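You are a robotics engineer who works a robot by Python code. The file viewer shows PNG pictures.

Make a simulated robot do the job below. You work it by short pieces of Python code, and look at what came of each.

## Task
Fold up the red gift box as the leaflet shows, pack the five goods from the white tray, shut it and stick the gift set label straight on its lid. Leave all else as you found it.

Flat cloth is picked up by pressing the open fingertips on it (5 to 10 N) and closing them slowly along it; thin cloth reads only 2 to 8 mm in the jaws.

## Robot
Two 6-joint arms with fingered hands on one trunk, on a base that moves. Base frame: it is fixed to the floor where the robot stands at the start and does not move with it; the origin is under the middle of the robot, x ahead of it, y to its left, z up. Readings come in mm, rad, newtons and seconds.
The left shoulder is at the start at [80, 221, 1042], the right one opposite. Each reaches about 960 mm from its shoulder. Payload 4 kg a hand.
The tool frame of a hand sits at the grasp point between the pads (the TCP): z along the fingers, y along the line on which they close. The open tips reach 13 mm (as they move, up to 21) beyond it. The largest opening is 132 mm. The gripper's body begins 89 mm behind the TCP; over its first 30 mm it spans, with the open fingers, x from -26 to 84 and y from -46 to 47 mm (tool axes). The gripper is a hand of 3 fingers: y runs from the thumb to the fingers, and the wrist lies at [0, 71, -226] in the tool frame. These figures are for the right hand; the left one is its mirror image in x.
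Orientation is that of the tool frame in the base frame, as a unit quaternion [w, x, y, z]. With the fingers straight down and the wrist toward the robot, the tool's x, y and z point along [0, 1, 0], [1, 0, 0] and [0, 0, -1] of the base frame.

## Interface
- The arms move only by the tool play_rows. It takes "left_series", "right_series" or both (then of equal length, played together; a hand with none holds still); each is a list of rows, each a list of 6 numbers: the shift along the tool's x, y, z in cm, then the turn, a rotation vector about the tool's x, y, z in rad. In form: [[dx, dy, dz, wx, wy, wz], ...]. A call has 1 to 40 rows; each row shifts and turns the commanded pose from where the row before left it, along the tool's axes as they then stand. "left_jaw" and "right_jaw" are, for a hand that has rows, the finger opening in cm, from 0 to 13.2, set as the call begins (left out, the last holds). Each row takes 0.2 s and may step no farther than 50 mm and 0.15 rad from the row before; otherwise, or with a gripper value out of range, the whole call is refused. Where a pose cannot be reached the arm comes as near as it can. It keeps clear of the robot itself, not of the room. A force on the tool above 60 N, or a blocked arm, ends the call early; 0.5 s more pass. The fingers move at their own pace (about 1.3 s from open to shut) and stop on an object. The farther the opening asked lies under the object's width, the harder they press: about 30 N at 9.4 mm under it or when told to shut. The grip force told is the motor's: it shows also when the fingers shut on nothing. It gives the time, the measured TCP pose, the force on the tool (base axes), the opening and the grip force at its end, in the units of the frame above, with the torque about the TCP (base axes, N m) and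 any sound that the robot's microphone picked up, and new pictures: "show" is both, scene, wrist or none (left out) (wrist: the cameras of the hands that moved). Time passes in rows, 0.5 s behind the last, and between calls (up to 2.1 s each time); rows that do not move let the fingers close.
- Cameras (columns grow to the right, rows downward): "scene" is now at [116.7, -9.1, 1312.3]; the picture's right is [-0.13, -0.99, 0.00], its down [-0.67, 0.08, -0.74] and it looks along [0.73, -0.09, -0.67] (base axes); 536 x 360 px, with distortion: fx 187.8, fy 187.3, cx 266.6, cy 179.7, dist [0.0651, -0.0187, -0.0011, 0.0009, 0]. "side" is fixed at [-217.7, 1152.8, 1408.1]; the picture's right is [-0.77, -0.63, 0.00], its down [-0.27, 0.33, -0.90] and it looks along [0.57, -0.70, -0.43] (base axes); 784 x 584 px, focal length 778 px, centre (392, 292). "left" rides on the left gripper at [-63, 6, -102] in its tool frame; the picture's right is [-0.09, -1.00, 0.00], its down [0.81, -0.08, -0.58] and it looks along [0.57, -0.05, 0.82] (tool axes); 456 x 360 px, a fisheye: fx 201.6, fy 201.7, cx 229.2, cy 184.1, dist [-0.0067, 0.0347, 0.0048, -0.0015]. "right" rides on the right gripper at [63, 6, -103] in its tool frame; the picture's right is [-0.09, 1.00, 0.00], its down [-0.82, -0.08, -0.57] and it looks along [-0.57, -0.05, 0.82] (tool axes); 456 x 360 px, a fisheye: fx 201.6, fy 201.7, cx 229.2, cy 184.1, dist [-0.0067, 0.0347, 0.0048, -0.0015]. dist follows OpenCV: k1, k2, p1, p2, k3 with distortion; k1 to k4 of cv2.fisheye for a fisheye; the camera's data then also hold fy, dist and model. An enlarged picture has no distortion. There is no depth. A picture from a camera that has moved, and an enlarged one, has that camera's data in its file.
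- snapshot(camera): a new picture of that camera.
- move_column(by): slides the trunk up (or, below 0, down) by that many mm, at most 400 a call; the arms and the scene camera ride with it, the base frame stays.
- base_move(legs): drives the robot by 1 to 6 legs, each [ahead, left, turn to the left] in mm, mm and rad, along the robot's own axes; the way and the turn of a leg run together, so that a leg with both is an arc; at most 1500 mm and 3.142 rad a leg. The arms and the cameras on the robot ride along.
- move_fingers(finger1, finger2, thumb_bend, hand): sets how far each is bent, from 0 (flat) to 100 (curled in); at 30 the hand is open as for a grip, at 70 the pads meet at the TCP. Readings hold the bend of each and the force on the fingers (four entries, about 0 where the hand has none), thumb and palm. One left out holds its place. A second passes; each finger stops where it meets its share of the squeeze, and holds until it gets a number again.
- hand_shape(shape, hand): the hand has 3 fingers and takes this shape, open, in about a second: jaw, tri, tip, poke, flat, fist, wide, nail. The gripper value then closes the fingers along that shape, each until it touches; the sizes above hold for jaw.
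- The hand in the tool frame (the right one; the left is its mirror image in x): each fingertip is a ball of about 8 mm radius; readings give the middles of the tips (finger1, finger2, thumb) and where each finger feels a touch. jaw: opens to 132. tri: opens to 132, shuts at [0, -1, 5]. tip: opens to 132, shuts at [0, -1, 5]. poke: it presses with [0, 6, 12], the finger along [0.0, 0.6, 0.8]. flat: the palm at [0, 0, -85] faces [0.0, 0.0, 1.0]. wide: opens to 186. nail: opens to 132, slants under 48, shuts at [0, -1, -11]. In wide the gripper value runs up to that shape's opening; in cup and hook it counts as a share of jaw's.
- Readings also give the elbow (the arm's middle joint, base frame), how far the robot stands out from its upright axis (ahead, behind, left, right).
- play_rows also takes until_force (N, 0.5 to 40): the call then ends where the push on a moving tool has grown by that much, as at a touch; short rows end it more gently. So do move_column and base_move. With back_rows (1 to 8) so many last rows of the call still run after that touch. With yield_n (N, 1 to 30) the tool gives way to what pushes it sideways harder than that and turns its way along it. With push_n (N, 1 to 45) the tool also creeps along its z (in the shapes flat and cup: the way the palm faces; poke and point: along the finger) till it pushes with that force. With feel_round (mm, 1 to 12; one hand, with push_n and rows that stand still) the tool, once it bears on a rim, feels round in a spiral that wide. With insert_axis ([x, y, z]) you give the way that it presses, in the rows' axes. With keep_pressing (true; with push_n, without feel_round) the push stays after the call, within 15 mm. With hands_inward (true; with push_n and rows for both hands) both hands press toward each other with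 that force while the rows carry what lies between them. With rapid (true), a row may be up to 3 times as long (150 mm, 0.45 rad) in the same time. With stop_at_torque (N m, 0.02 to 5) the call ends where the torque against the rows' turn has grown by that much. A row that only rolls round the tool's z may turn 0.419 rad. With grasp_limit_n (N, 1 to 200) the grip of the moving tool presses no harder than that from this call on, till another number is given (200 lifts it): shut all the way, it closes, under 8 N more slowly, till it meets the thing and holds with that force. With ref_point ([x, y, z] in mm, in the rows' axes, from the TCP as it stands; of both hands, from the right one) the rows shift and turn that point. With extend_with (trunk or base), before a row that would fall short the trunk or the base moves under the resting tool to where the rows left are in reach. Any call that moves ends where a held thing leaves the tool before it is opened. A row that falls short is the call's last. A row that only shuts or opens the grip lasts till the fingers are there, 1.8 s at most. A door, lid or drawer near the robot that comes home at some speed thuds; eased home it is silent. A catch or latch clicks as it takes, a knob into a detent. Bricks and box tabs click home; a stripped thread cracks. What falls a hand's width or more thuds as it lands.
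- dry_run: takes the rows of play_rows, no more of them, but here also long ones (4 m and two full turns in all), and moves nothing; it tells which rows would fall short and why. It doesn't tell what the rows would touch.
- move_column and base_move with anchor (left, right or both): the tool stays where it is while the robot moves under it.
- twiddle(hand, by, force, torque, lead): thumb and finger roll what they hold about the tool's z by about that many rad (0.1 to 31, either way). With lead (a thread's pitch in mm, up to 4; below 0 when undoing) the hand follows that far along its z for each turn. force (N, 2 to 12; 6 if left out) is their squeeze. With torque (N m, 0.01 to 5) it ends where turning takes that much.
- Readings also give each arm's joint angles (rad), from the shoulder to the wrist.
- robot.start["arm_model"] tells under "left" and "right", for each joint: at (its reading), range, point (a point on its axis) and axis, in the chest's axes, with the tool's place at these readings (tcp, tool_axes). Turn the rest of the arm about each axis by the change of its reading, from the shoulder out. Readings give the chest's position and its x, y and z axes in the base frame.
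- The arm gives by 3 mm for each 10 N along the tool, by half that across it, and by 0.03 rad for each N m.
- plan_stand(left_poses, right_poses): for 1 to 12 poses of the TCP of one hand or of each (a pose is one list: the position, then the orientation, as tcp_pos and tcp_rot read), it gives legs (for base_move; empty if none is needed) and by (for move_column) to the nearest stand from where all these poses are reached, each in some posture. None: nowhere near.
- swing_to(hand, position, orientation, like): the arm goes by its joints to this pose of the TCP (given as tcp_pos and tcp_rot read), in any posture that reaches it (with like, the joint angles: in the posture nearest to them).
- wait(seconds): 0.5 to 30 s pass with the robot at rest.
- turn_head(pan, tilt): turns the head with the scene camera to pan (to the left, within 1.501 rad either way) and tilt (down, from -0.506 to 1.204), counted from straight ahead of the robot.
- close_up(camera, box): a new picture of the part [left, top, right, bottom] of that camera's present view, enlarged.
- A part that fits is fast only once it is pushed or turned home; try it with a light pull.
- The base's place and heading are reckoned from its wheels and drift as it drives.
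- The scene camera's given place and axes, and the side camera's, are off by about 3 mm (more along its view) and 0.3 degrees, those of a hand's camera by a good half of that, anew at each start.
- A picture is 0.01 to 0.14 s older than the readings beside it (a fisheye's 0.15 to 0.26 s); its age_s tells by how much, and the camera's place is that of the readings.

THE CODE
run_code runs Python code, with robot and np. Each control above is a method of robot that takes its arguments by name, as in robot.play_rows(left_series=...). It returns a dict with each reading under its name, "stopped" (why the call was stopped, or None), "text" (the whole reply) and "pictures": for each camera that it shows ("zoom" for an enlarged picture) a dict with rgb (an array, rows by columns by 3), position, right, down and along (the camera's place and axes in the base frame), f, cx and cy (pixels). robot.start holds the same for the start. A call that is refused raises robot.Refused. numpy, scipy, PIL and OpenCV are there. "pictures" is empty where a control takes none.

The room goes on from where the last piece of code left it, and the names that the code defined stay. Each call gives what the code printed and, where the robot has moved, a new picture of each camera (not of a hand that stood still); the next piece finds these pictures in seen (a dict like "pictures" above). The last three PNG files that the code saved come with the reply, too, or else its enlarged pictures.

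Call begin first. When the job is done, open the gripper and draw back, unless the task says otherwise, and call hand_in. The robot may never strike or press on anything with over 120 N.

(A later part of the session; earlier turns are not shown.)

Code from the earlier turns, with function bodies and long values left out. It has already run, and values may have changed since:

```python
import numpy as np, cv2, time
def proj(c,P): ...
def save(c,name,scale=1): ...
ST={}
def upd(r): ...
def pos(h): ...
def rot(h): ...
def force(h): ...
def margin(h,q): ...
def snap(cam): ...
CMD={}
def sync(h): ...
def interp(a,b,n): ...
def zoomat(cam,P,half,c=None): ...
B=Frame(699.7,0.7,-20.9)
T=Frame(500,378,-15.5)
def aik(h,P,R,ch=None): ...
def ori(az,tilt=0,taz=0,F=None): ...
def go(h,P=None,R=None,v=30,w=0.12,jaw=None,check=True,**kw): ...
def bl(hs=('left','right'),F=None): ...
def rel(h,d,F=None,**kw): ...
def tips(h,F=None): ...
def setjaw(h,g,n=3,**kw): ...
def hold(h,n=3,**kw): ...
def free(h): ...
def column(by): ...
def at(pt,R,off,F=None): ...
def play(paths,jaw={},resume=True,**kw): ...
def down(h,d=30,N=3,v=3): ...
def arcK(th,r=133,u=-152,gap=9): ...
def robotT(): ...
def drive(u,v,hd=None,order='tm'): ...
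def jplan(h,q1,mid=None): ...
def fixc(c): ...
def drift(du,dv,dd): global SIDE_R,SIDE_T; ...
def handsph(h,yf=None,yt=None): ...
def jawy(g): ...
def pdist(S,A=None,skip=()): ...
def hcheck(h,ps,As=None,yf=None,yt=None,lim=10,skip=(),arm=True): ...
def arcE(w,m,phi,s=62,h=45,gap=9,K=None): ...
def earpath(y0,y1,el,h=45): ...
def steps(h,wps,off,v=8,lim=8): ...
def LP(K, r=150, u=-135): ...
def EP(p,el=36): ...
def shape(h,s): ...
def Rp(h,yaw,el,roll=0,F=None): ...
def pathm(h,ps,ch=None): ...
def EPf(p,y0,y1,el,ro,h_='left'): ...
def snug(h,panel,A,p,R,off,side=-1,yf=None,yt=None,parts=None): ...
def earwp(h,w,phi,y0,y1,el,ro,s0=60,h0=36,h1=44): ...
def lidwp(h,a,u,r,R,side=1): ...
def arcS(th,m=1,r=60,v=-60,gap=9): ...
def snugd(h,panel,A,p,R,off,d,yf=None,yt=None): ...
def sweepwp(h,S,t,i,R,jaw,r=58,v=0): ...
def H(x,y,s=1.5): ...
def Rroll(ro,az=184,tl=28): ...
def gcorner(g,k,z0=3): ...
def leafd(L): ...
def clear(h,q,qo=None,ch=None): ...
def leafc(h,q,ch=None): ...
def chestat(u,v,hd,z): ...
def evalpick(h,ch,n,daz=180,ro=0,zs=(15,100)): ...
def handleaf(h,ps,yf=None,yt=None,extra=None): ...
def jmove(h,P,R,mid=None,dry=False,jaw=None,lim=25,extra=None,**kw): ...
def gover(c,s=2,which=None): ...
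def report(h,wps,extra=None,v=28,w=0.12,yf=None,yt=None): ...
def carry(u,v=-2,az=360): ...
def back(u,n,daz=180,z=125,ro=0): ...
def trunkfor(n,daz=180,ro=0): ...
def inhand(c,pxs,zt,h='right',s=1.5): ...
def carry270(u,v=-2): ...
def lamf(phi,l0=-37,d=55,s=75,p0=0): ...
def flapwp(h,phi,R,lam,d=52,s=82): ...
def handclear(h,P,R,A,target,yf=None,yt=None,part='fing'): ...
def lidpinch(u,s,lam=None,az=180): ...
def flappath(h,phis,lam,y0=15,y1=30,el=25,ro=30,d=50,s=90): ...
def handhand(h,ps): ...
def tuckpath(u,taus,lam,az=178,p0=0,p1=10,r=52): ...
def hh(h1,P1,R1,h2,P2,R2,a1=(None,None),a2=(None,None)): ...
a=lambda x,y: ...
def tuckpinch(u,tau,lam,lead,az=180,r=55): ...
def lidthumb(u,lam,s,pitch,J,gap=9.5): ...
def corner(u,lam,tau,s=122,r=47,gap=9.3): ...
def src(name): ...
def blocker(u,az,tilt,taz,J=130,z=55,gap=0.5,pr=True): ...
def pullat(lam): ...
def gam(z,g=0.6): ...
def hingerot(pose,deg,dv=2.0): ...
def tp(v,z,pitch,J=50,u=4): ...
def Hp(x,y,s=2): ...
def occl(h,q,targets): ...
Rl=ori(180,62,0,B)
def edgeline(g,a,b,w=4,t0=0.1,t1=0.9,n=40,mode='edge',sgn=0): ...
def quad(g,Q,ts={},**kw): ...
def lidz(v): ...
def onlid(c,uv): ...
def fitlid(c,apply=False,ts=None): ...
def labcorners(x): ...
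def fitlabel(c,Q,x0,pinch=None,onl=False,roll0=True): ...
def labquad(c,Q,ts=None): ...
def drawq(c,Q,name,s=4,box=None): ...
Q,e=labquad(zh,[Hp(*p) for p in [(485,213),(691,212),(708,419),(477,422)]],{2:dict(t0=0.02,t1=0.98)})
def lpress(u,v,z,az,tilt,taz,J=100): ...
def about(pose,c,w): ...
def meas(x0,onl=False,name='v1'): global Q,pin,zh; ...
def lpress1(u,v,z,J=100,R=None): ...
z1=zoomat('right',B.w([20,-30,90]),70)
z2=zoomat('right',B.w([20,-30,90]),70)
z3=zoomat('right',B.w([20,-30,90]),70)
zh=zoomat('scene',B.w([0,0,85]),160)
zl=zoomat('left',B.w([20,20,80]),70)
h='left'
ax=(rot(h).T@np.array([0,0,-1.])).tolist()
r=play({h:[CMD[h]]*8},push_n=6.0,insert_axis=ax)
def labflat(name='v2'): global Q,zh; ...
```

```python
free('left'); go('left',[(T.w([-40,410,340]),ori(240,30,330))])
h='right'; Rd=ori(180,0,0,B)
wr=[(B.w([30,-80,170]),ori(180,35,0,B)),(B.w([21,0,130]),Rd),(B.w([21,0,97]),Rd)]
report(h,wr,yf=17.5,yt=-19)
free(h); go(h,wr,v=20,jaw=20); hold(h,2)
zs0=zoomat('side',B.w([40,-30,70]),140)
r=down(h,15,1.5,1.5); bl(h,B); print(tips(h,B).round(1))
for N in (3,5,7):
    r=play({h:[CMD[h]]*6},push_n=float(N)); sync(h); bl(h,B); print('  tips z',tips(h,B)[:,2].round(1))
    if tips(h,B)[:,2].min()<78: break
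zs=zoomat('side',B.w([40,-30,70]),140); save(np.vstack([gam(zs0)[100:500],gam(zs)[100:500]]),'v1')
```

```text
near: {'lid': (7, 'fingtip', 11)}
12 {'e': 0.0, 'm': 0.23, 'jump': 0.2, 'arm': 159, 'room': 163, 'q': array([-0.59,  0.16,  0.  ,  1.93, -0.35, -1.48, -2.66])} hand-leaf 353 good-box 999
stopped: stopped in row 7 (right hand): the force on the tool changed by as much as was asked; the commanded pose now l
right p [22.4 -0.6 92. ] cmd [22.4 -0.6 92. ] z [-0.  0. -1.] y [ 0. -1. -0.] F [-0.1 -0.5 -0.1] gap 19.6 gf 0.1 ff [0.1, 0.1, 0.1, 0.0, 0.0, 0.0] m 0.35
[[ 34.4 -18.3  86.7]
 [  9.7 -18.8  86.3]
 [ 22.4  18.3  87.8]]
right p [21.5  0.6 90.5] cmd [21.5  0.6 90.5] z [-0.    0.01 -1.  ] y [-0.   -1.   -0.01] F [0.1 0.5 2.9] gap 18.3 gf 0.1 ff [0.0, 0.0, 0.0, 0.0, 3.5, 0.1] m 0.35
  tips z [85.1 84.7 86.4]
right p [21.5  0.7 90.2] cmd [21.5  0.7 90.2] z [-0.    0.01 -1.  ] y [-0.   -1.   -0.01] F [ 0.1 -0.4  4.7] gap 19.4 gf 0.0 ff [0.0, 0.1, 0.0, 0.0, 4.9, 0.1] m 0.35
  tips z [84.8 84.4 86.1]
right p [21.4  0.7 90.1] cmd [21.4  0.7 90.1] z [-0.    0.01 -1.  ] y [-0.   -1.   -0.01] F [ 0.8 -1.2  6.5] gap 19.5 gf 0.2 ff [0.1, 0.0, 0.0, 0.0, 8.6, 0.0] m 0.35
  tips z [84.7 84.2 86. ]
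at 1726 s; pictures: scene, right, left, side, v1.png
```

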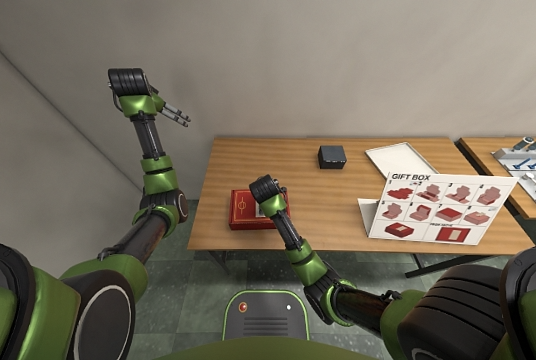

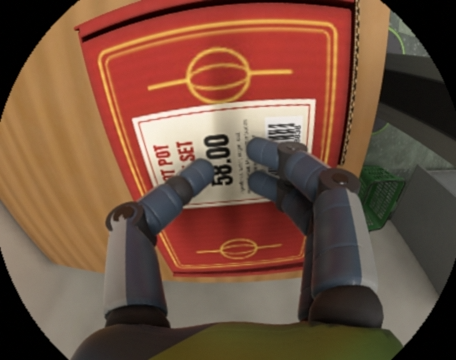

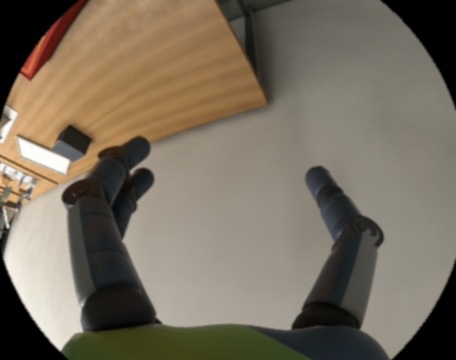

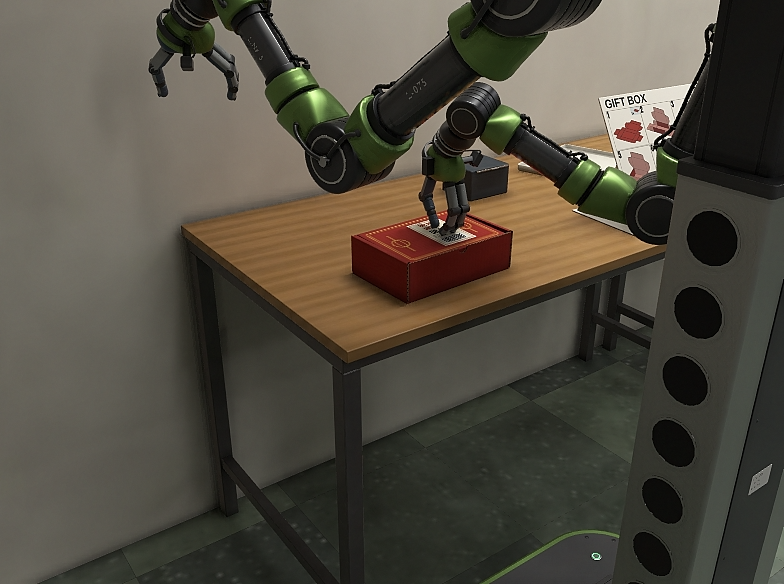

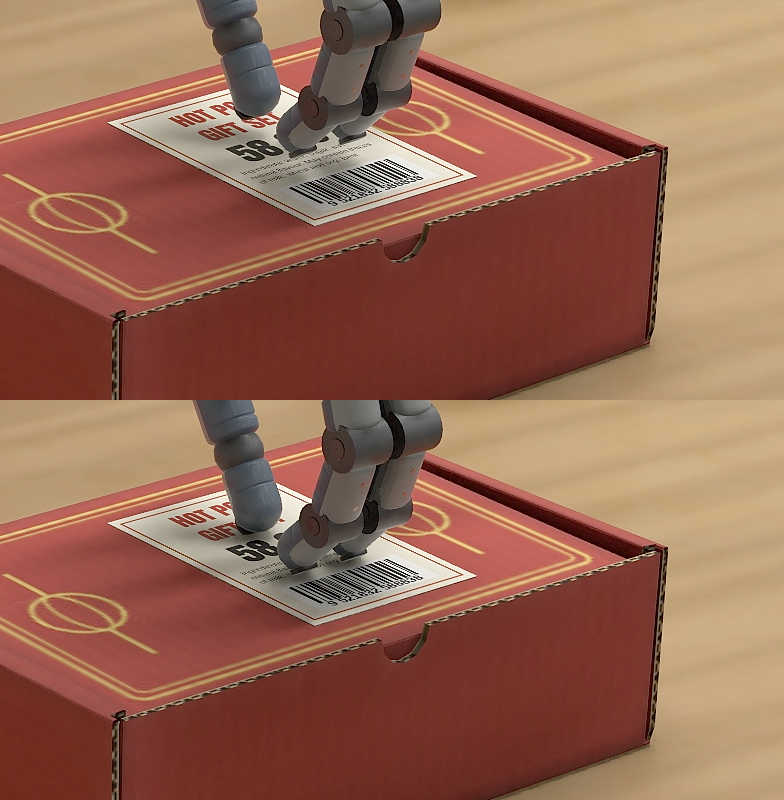

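```python
h='right'; Rd=ori(180,3,0,B)
sync(h); rel(h,[0,0,7],F=B,v=3)
for u,v in [(21,0),(3,28),(39,28),(39,0),(39,-27),(3,-27),(3,0)]:
    free(h); go(h,[(B.w([u,v,96]),Rd)],v=10)
    r=rel(h,[0,0,-12],F=B,v=1.5,until_force=1.5)
    r=play({h:[CMD[h]]*9},push_n=8.0); sync(h)
    print((u,v),'F',np.round(force(h),1),'ff',ST[h+'_finger forces'],'tips z',tips(h,B)[:,2].round(1))
    rel(h,[0,0,8],F=B,v=3)
go(h,[(B.w([21,0,130]),Rd),(B.w([90,-120,190]),ori(180,35,0,B))],v=20)
C1=labflat()
```

```text
stopped: stopped in row 4 (right hand): the force on the tool changed by as much as was asked; the commanded pose now l
(21, 0) F [-0.7 -1.3  9. ] ff [4.8, 3.3, 0.0, 0.1, 0.2, 0.1] tips z [84.6 84.4 86.9]
stopped: stopped in row 4 (right hand): the force on the tool changed by as much as was asked; the commanded pose now l
(3, 28) F [ 0.2 -0.5  8.5] ff [6.7, 1.6, 0.0, 0.0, 0.0, 0.1] tips z [86.3 86.2 89.1]
stopped: stopped in row 3 (right hand): the force on the tool changed by as much as was asked; the commanded pose now l
(39, 28) F [-2.3 -0.7 10. ] ff [3.0, 7.0, 0.1, 0.0, 0.1, 0.1] tips z [84.2 84.8 88.6]
stopped: stopped in row 6 (right hand): the force on the tool changed by as much as was asked; the commanded pose now l
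(39, 0) F [-3.   0.2  8.5] ff [3.8, 5.0, 0.0, 0.0, 0.1, 0.1] tips z [86.2 87.4 89.4]
stopped: stopped in row 6 (right hand): the force on the tool changed by as much as was asked; the commanded pose now l
(39, -27) F [-0.7  0.   9.2] ff [4.3, 4.4, 0.0, 0.0, 0.1, 0.0] tips z [83.3 83.  85.9]
stopped: stopped in row 5 (right hand): the force on the tool changed by as much as was asked; the commanded pose now l
(3, -27) F [ 1.1 -1.5  8.7] ff [3.4, 4.6, 0.0, 0.0, 0.6, 0.0] tips z [84.7 84.1 87.1]
stopped: stopped in row 6 (right hand): the force on the tool changed by as much as was asked; the commanded pose now l
(3, 0) F [-1.9  0.4  6.9] ff [4.3, 3.1, 0.0, 0.0, 0.0, 0.1] tips z [86.1 86.3 88.8]
lid du 0.1 dv 0.1 yaw 0.05  half 104.5 69.5  res 0.71
corners [[-16.8, 57.7], [58.9, 57.4], [58.5, -56.5], [-17.4, -56.1]] centre [20.8  0.6] yaw -0.25 -0.26 [0.14 0.12 0.13 0.04]
at 1773 s; pictures: scene, right, side, v2.png
```

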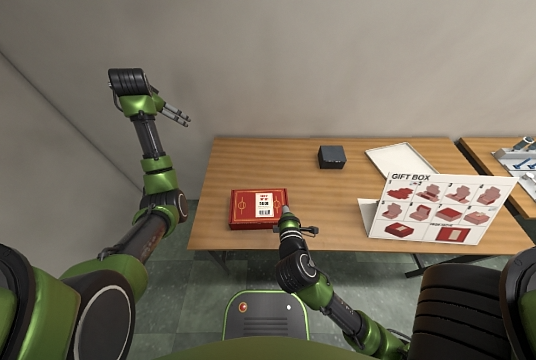

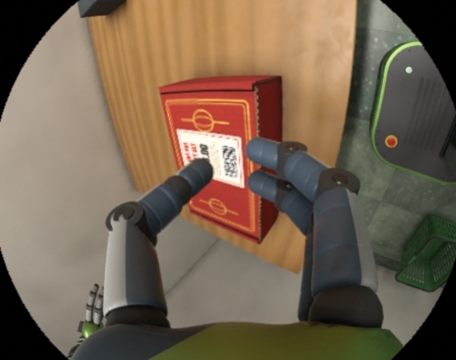

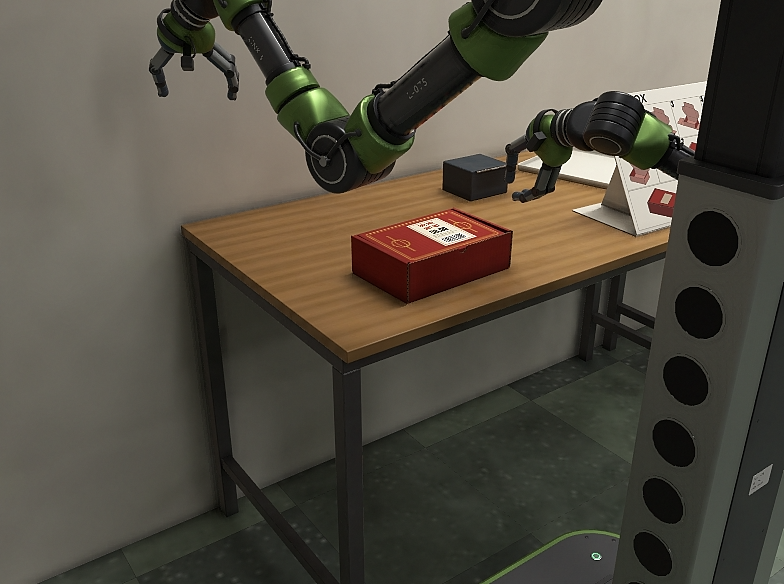

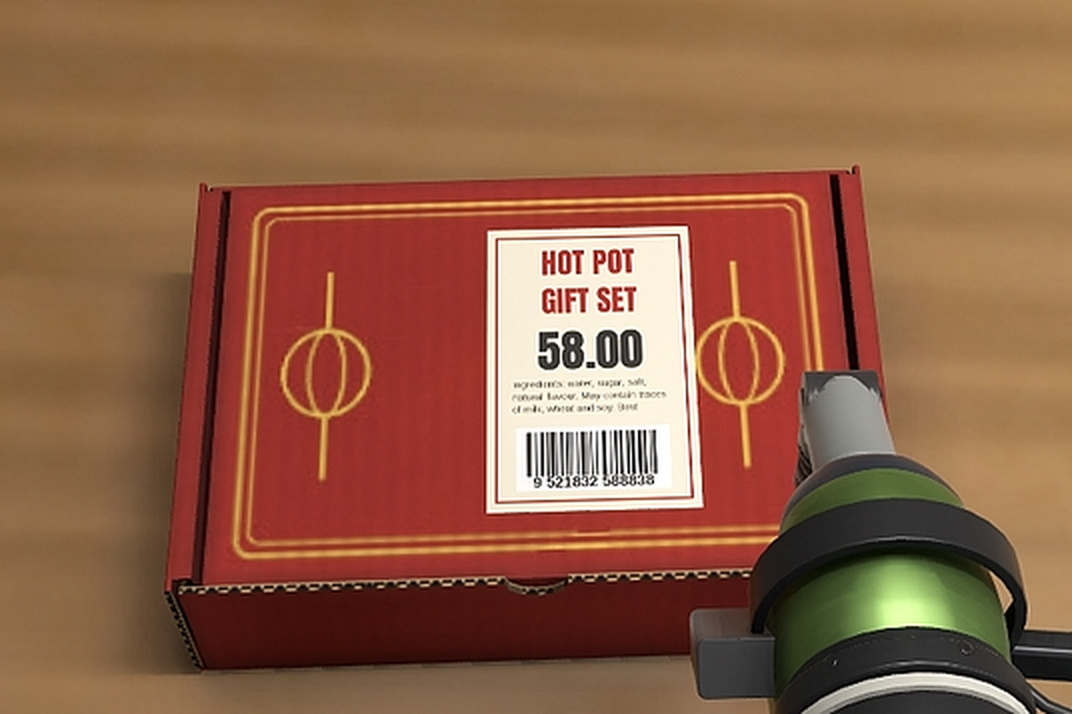

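```python
h='right'
free(h); go(h,[(B.w([24,18,130]),Rd),(B.w([24,18,96]),Rd)],v=20)
r=rel(h,[0,0,-12],F=B,v=1.5,until_force=1.5)
r=play({h:[CMD[h]]*6},push_n=3.5); sync(h); p0=B.l(pos(h))
for k in range(3):
    ps=interp(CMD[h],(CMD[h][0]+B.d([-2.5,0,0]),CMD[h][1]),2); r=play({h:ps+[ps[-1]]*3},push_n=3.5)
    CMD[h]=(CMD[h][0]+np.array([0,0,pos(h)[2]-CMD[h][0][2]]),CMD[h][1])
    print((B.l(pos(h))-p0).round(1),'F',(np.array(r.get(h+'_mean force',force(h)))@B.M).round(1),'tips u',tips(h,B)[:,0].round(1))
sync(h); rel(h,[0,0,10],F=B,v=3)
go(h,[(B.w([21,0,130]),Rd),(B.w([150,-130,200]),ori(180,35,0,B))],v=20)
C2=labflat()
```

```text
stopped: stopped in row 6 (right hand): the force on the tool changed by as much as was asked; the commanded pose now l
[-1.7 -0.8  0.2] F [ 0.6 -0.5  2.9] tips u [33.7  9.8 21.9]
[-3.2 -1.6  1.2] F [ 0.7 -0.4  3.3] tips u [32.1  8.1 20.3]
[-6.6  0.2 -0.4] F [ 1.5 -0.2  4.1] tips u [28.8  4.8 17. ]
Traceback (most recent call last):
  File "code265", line 10, in <module>
    go(h,[(B.w([21,0,130]),Rd),(B.w([150,-130,200]),ori(180,35,0,B))],v=20)
    ~~^^^^^^^^^^^^^^^^^^^^^^^^^^^^^^^^^^^^^^^^^^^^^^^^^^^^^^^^^^^^^^^^^^^^^
Exception: bad path {'e': 0.181, 'm': 0.0, 'jump': 0.1, 'arm': 174, 'room': 167, 'q': array([-0.75, -0.63,  0.  ,  2.57, -0.85, -1.01, -2.38])}
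at 1784 s; pictures: scene, right, side
```

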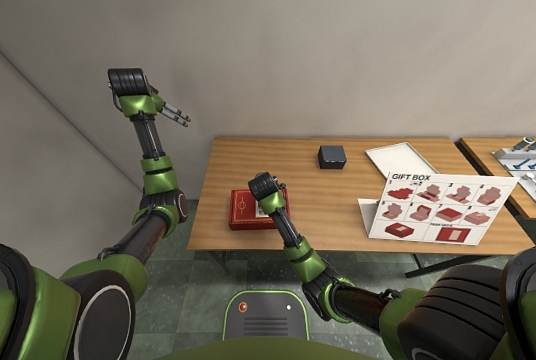

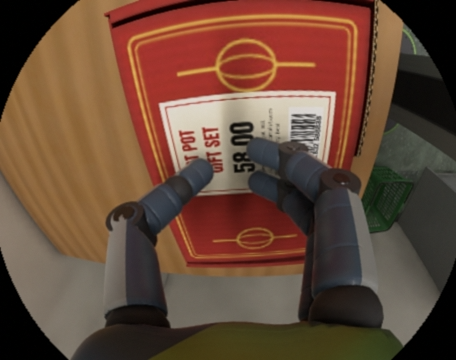

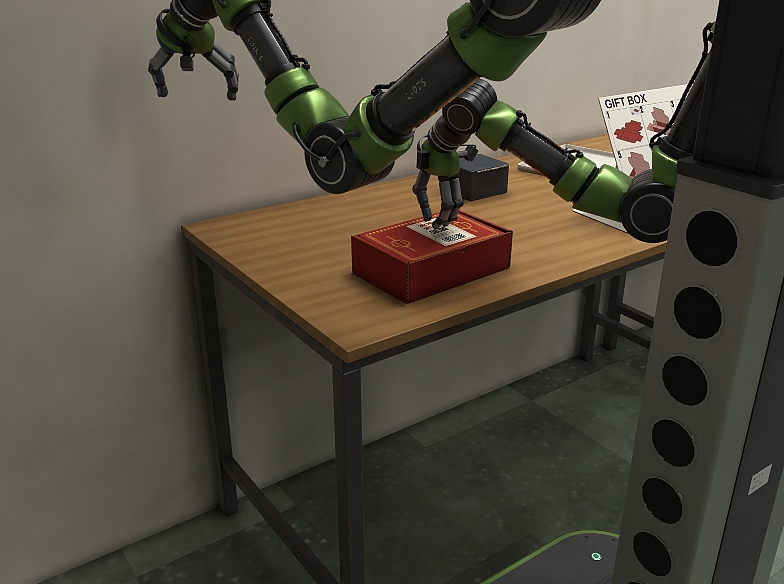

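```python
h='right'
go(h,[(B.w([21,10,135]),Rd),(B.w([210,30,190]),ori(175,15,0,B))],v=20)
C2=labflat()
```

```text
lid du -0.1 dv -0.0 yaw -0.03  half 104.3 69.4  res 0.16
corners [[-16.5, 57.7], [59.0, 57.2], [58.7, -56.6], [-17.1, -56.3]] centre [21.   0.5] yaw -0.24 -0.28 [0.12 0.12 0.14 0.04]
at 1787 s; pictures: scene, right, side, v2.png
```

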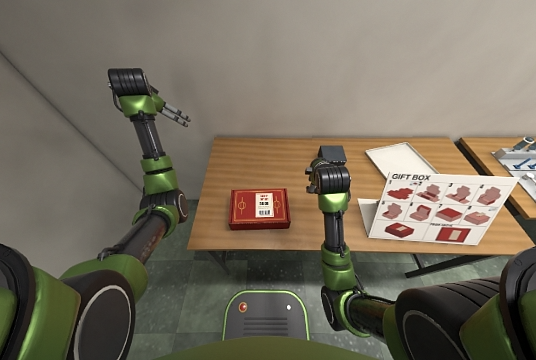

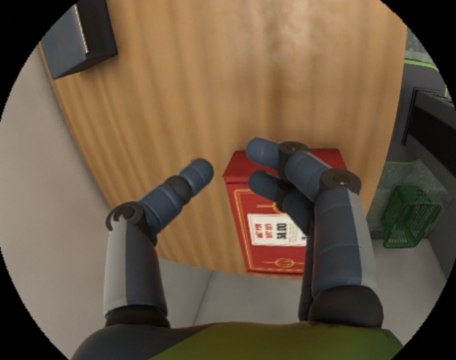

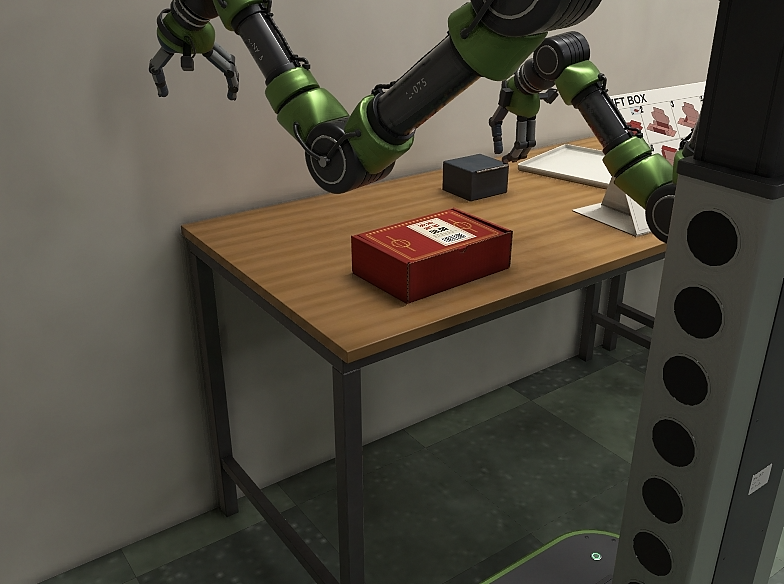

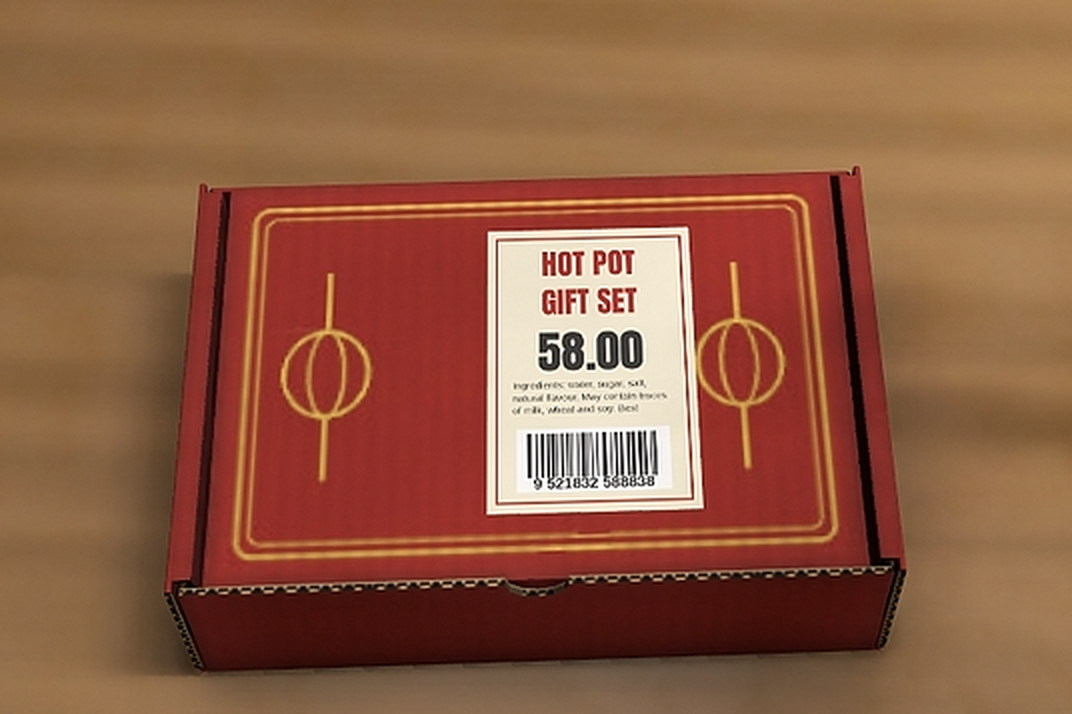

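```python
h='right'; Rq=ori(180,8,0,B)
def rpress(u,v,z,J=100): return at([u,v,z],Rq,[0,jawy(J)[0],5],B)
wr=[rpress(60,46,150),rpress(39,46,93)]
report(h,wr+[rpress(39,46,88),rpress(3,46,88)],yf=jawy(100)[0],yt=jawy(100)[1])
free(h); go(h,wr,v=20,jaw=100)
for u,v in [(39,46),(3,46),(21,28),(21,0)]:
    free(h); go(h,[rpress(u,v,93)],v=10)
    r=rel(h,[0,0,-12],F=B,v=1.5,until_force=1.5)
    ax=(rot(h).T@np.array([0,0,-1.])).tolist()
    r=play({h:[CMD[h]]*9},push_n=8.0,insert_axis=ax); sync(h)
    print((u,v),'F',np.round(force(h),1),'ff',ST[h+'_finger forces'],'tips',tips(h,B)[:2].round(1).tolist())
    if v!=0: rel(h,[0,0,8],F=B,v=3)
r=play({h:[CMD[h]]*8},push_n=3.0,insert_axis=ax); sync(h); p0=B.l(pos(h))
for k in range(3):
    ps=interp(CMD[h],(CMD[h][0]+B.d([-2.0,0,0]),CMD[h][1]),2); r=play({h:ps+[ps[-1]]*3},push_n=3.0,insert_axis=ax)
    CMD[h]=(CMD[h][0]+np.array([0,0,pos(h)[2]-CMD[h][0][2]]),CMD[h][1])
    print((B.l(pos(h))-p0).round(1),'F',(np.array(r.get(h+'_mean force',force(h)))@B.M).round(1),'tips u',tips(h,B)[:,0].round(1))
sync(h); rel(h,[0,0,10],F=B,v=3)
go(h,[rpress(21,0,135),(B.w([210,50,190]),ori(175,15,0,B))],v=20)
zh=zoomat('scene',B.w([0,0,80]),160); save(zh,'v2',2)
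```

```text
near: {'K': (28, 'fingtip', 11), 'lid': (2, 'fingtip', 10)}
13 {'e': 0.0, 'm': 0.04, 'jump': 0.07, 'arm': 177, 'room': 156, 'q': array([-0.55,  0.32,  0.  ,  1.68, -0.39, -1.26, -2.66])} hand-leaf 192 good-box 999
stopped: stopped in row 6 (right hand): the force on the tool changed by as much as was asked; the commanded pose now l
(39, 46) F [ 0.7 -1.1  7.9] ff [3.2, 4.5, 0.0, 0.0, 0.0, 0.0] tips [[51.9, 45.7, 84.9], [28.0, 45.0, 84.7]]
stopped: stopped in row 5 (right hand): the force on the tool changed by as much as was asked; the commanded pose now l
(3, 46) F [ 1.2 -1.6  7.6] ff [5.1, 2.8, 0.1, 0.1, 0.1, 0.0] tips [[14.0, 45.8, 85.4], [-9.7, 44.5, 84.7]]
stopped: stopped in row 7 (right hand): the force on the tool changed by as much as was asked; the commanded pose now l
(21, 28) F [0.1 0.1 9.4] ff [3.6, 5.5, 0.0, 0.1, 0.1, 0.0] tips [[30.7, 29.1, 85.7], [7.1, 28.3, 84.9]]
stopped: stopped in row 6 (right hand): the force on the tool changed by as much as was asked; the commanded pose now l
(21, 0) F [ 0.  -1.6  8.6] ff [5.5, 2.7, 0.1, 0.1, 0.0, 0.0] tips [[32.6, 1.1, 85.4], [9.3, 1.0, 84.8]]
[-1.2 -1.9  0.7] F [ 0.3 -0.2  2.8] tips u [31.5  8.3 19.7]
[-3.3 -0.9 -1.7] F [1.2 0.  2.9] tips u [29.5  6.2 17.7]
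[-6.2 -1.7 -0.2] F [ 1.  -0.1  2.7] tips u [26.6  3.3 14.7]
at 1823 s; pictures: scene, right, side, v2.png
```

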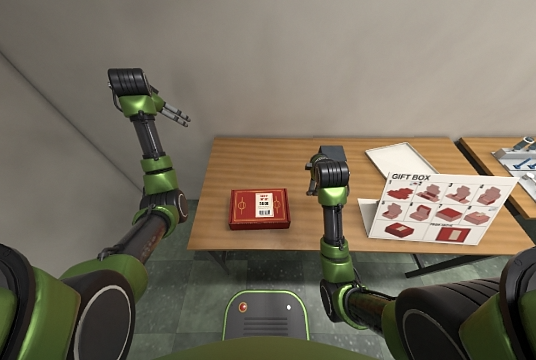

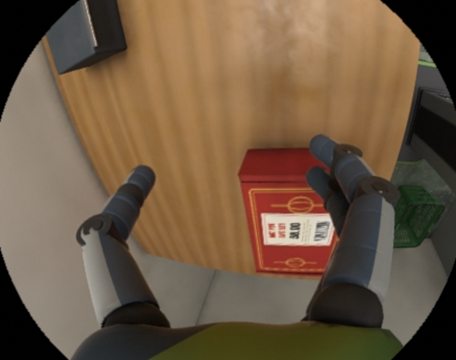

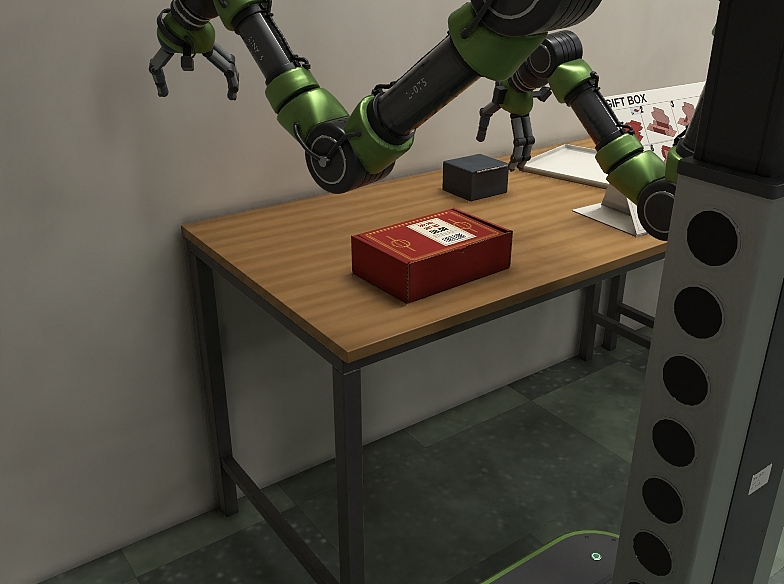

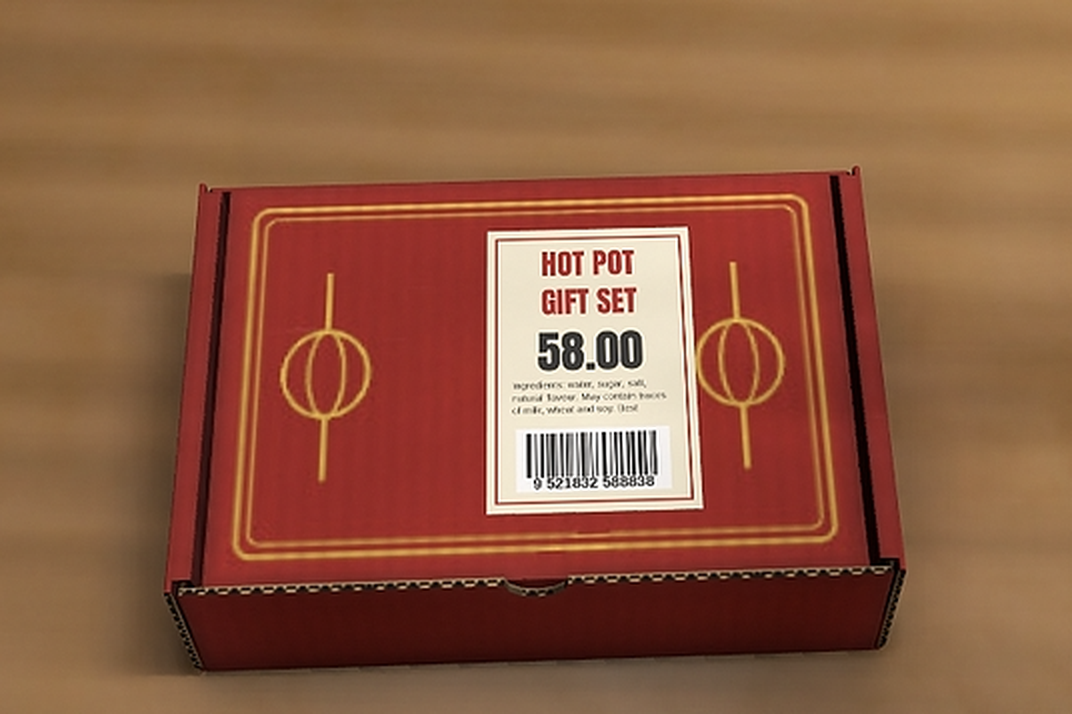

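```python
C3=labflat()
column(120)
free('left'); go('left',[(CMD['left'][0]+T.d([-40,-120,0]),CMD['left'][1])],jaw=120)
setjaw('right',120,3)
drive(330,-620)
upd(robot.wait(seconds=15))
c=snap('side'); s0=robot.start['pictures']['side']
save(np.vstack([s0['rgb'][60:380],c['rgb'][60:380]]),'v1')
z=zoomat('side',B.w([0,0,50]),190); save(gam(z,0.75),'v2')
z=zoomat('scene',T.w([680,300,40]),640); save(z,'v3',2)
bl(F=T)
```

```text
lid du 0.0 dv -0.0 yaw -0.01  half 104.3 69.4  res 0.16
corners [[-16.7, 57.7], [59.0, 57.2], [58.7, -56.5], [-17.1, -56.3]] centre [21.   0.5] yaw -0.19 -0.28 [0.12 0.12 0.13 0.03]
drive None [ 331.5 -623.1    0.3]
left p [-75.3  -8.4 460.1] cmd [-76.2  -8.7 459.7] z [ 0.25  0.44 -0.86] y [ 0.86 -0.5  -0.  ] F [ 0.   0.1 -0. ] gap 119.6 gf 0.1 ff [0.0, 0.0, 0.0, 0.0, 0.0, 0.0] m 0.23
right p [504.3 -75.  310.7] cmd [502.9 -75.9 310.6] z [-0.01  0.26 -0.96] y [-0.05 -0.96 -0.26] F [ 0. -0. -0.] gap 119.0 gf 0.0 ff [0.1, 0.1, 0.0, 0.0, 0.1, 0.0] m 0.01
at 1845 s; pictures: scene, right, left, side, v1.png, v2.png, v3.png
```

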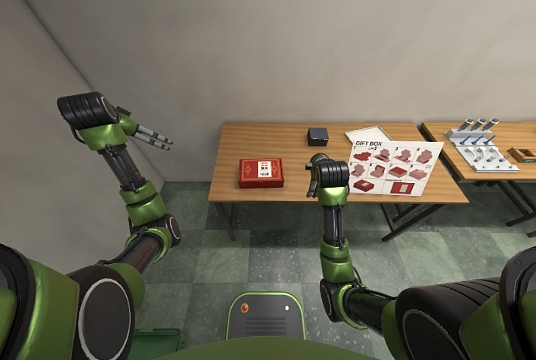

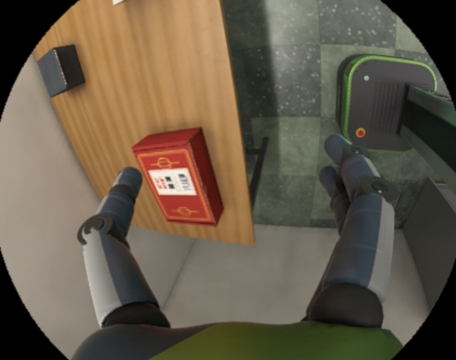

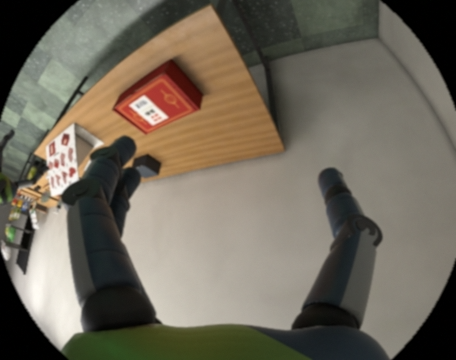

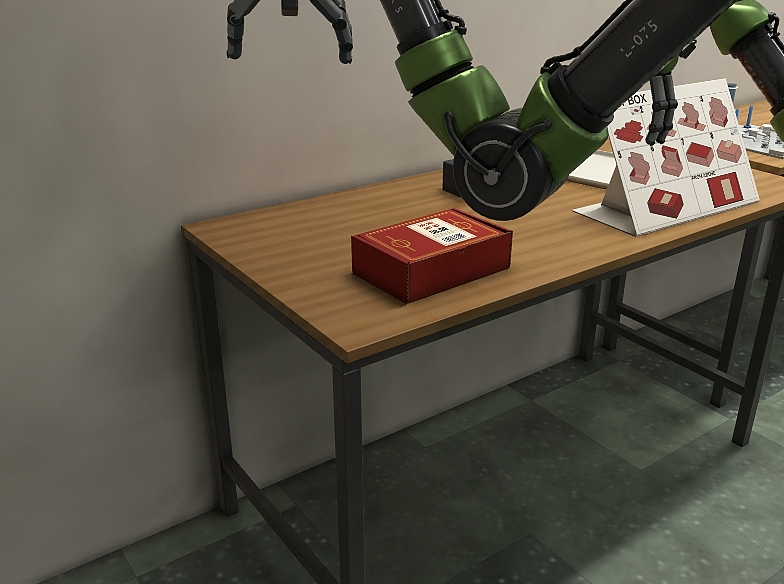

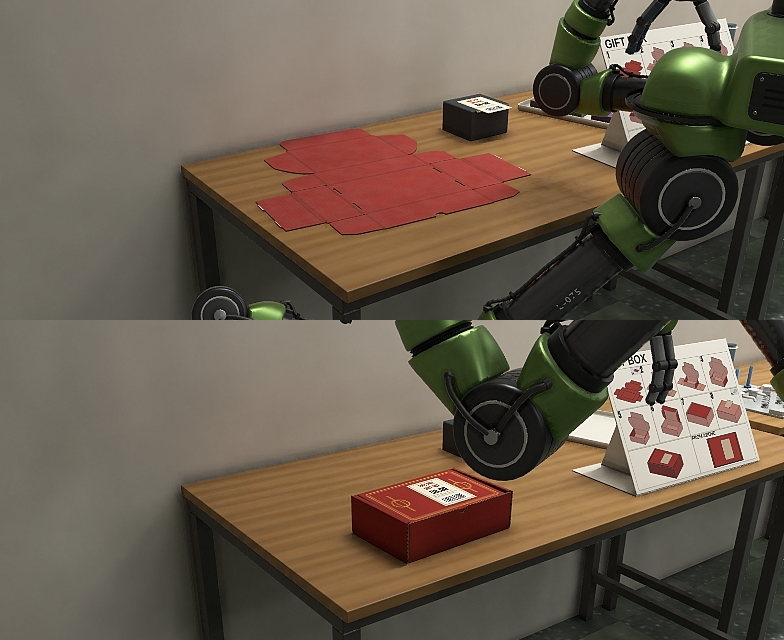

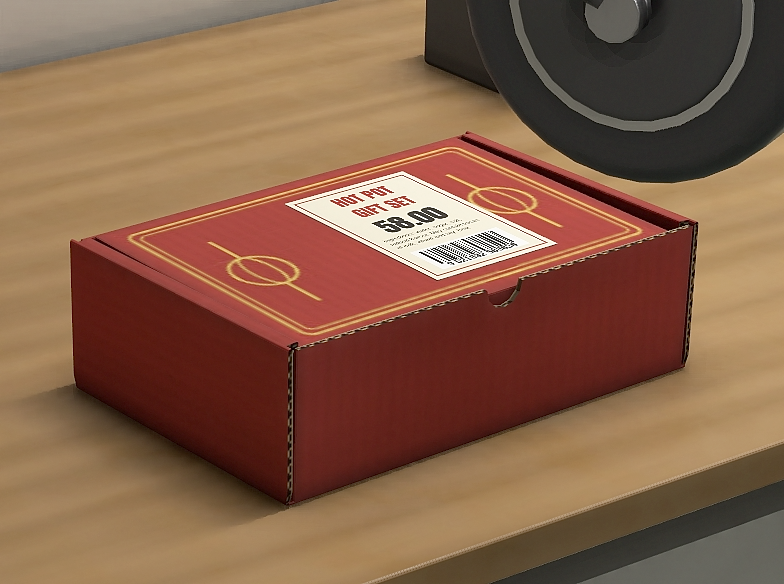

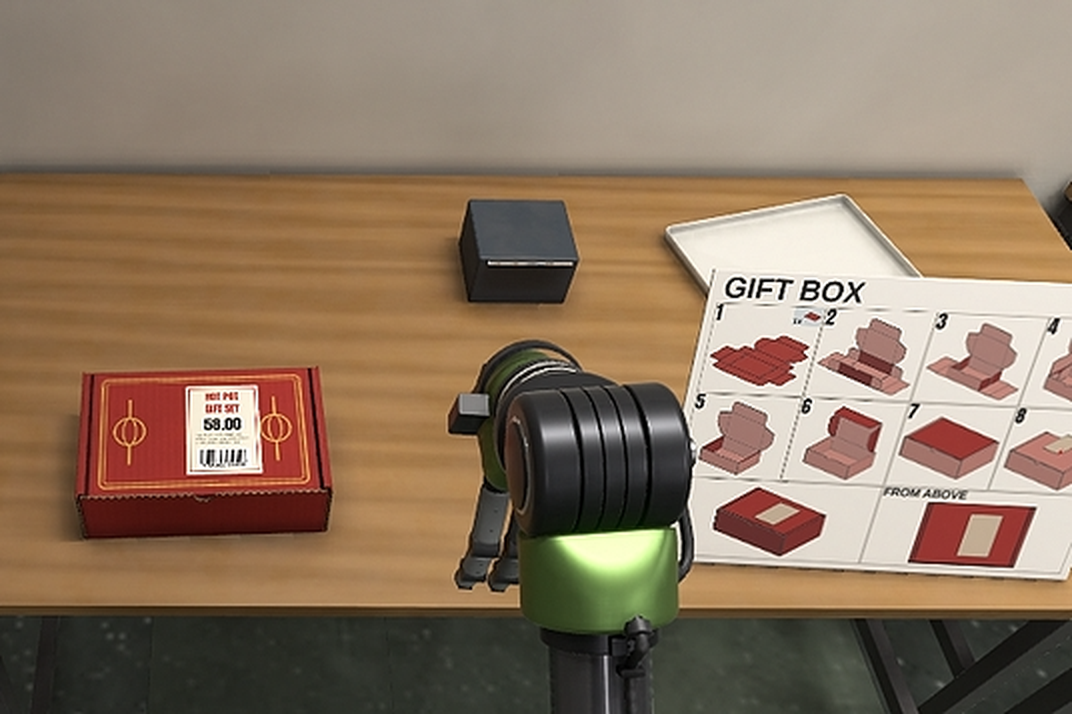

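Request:
hand_in()

```text
Handed in.
```

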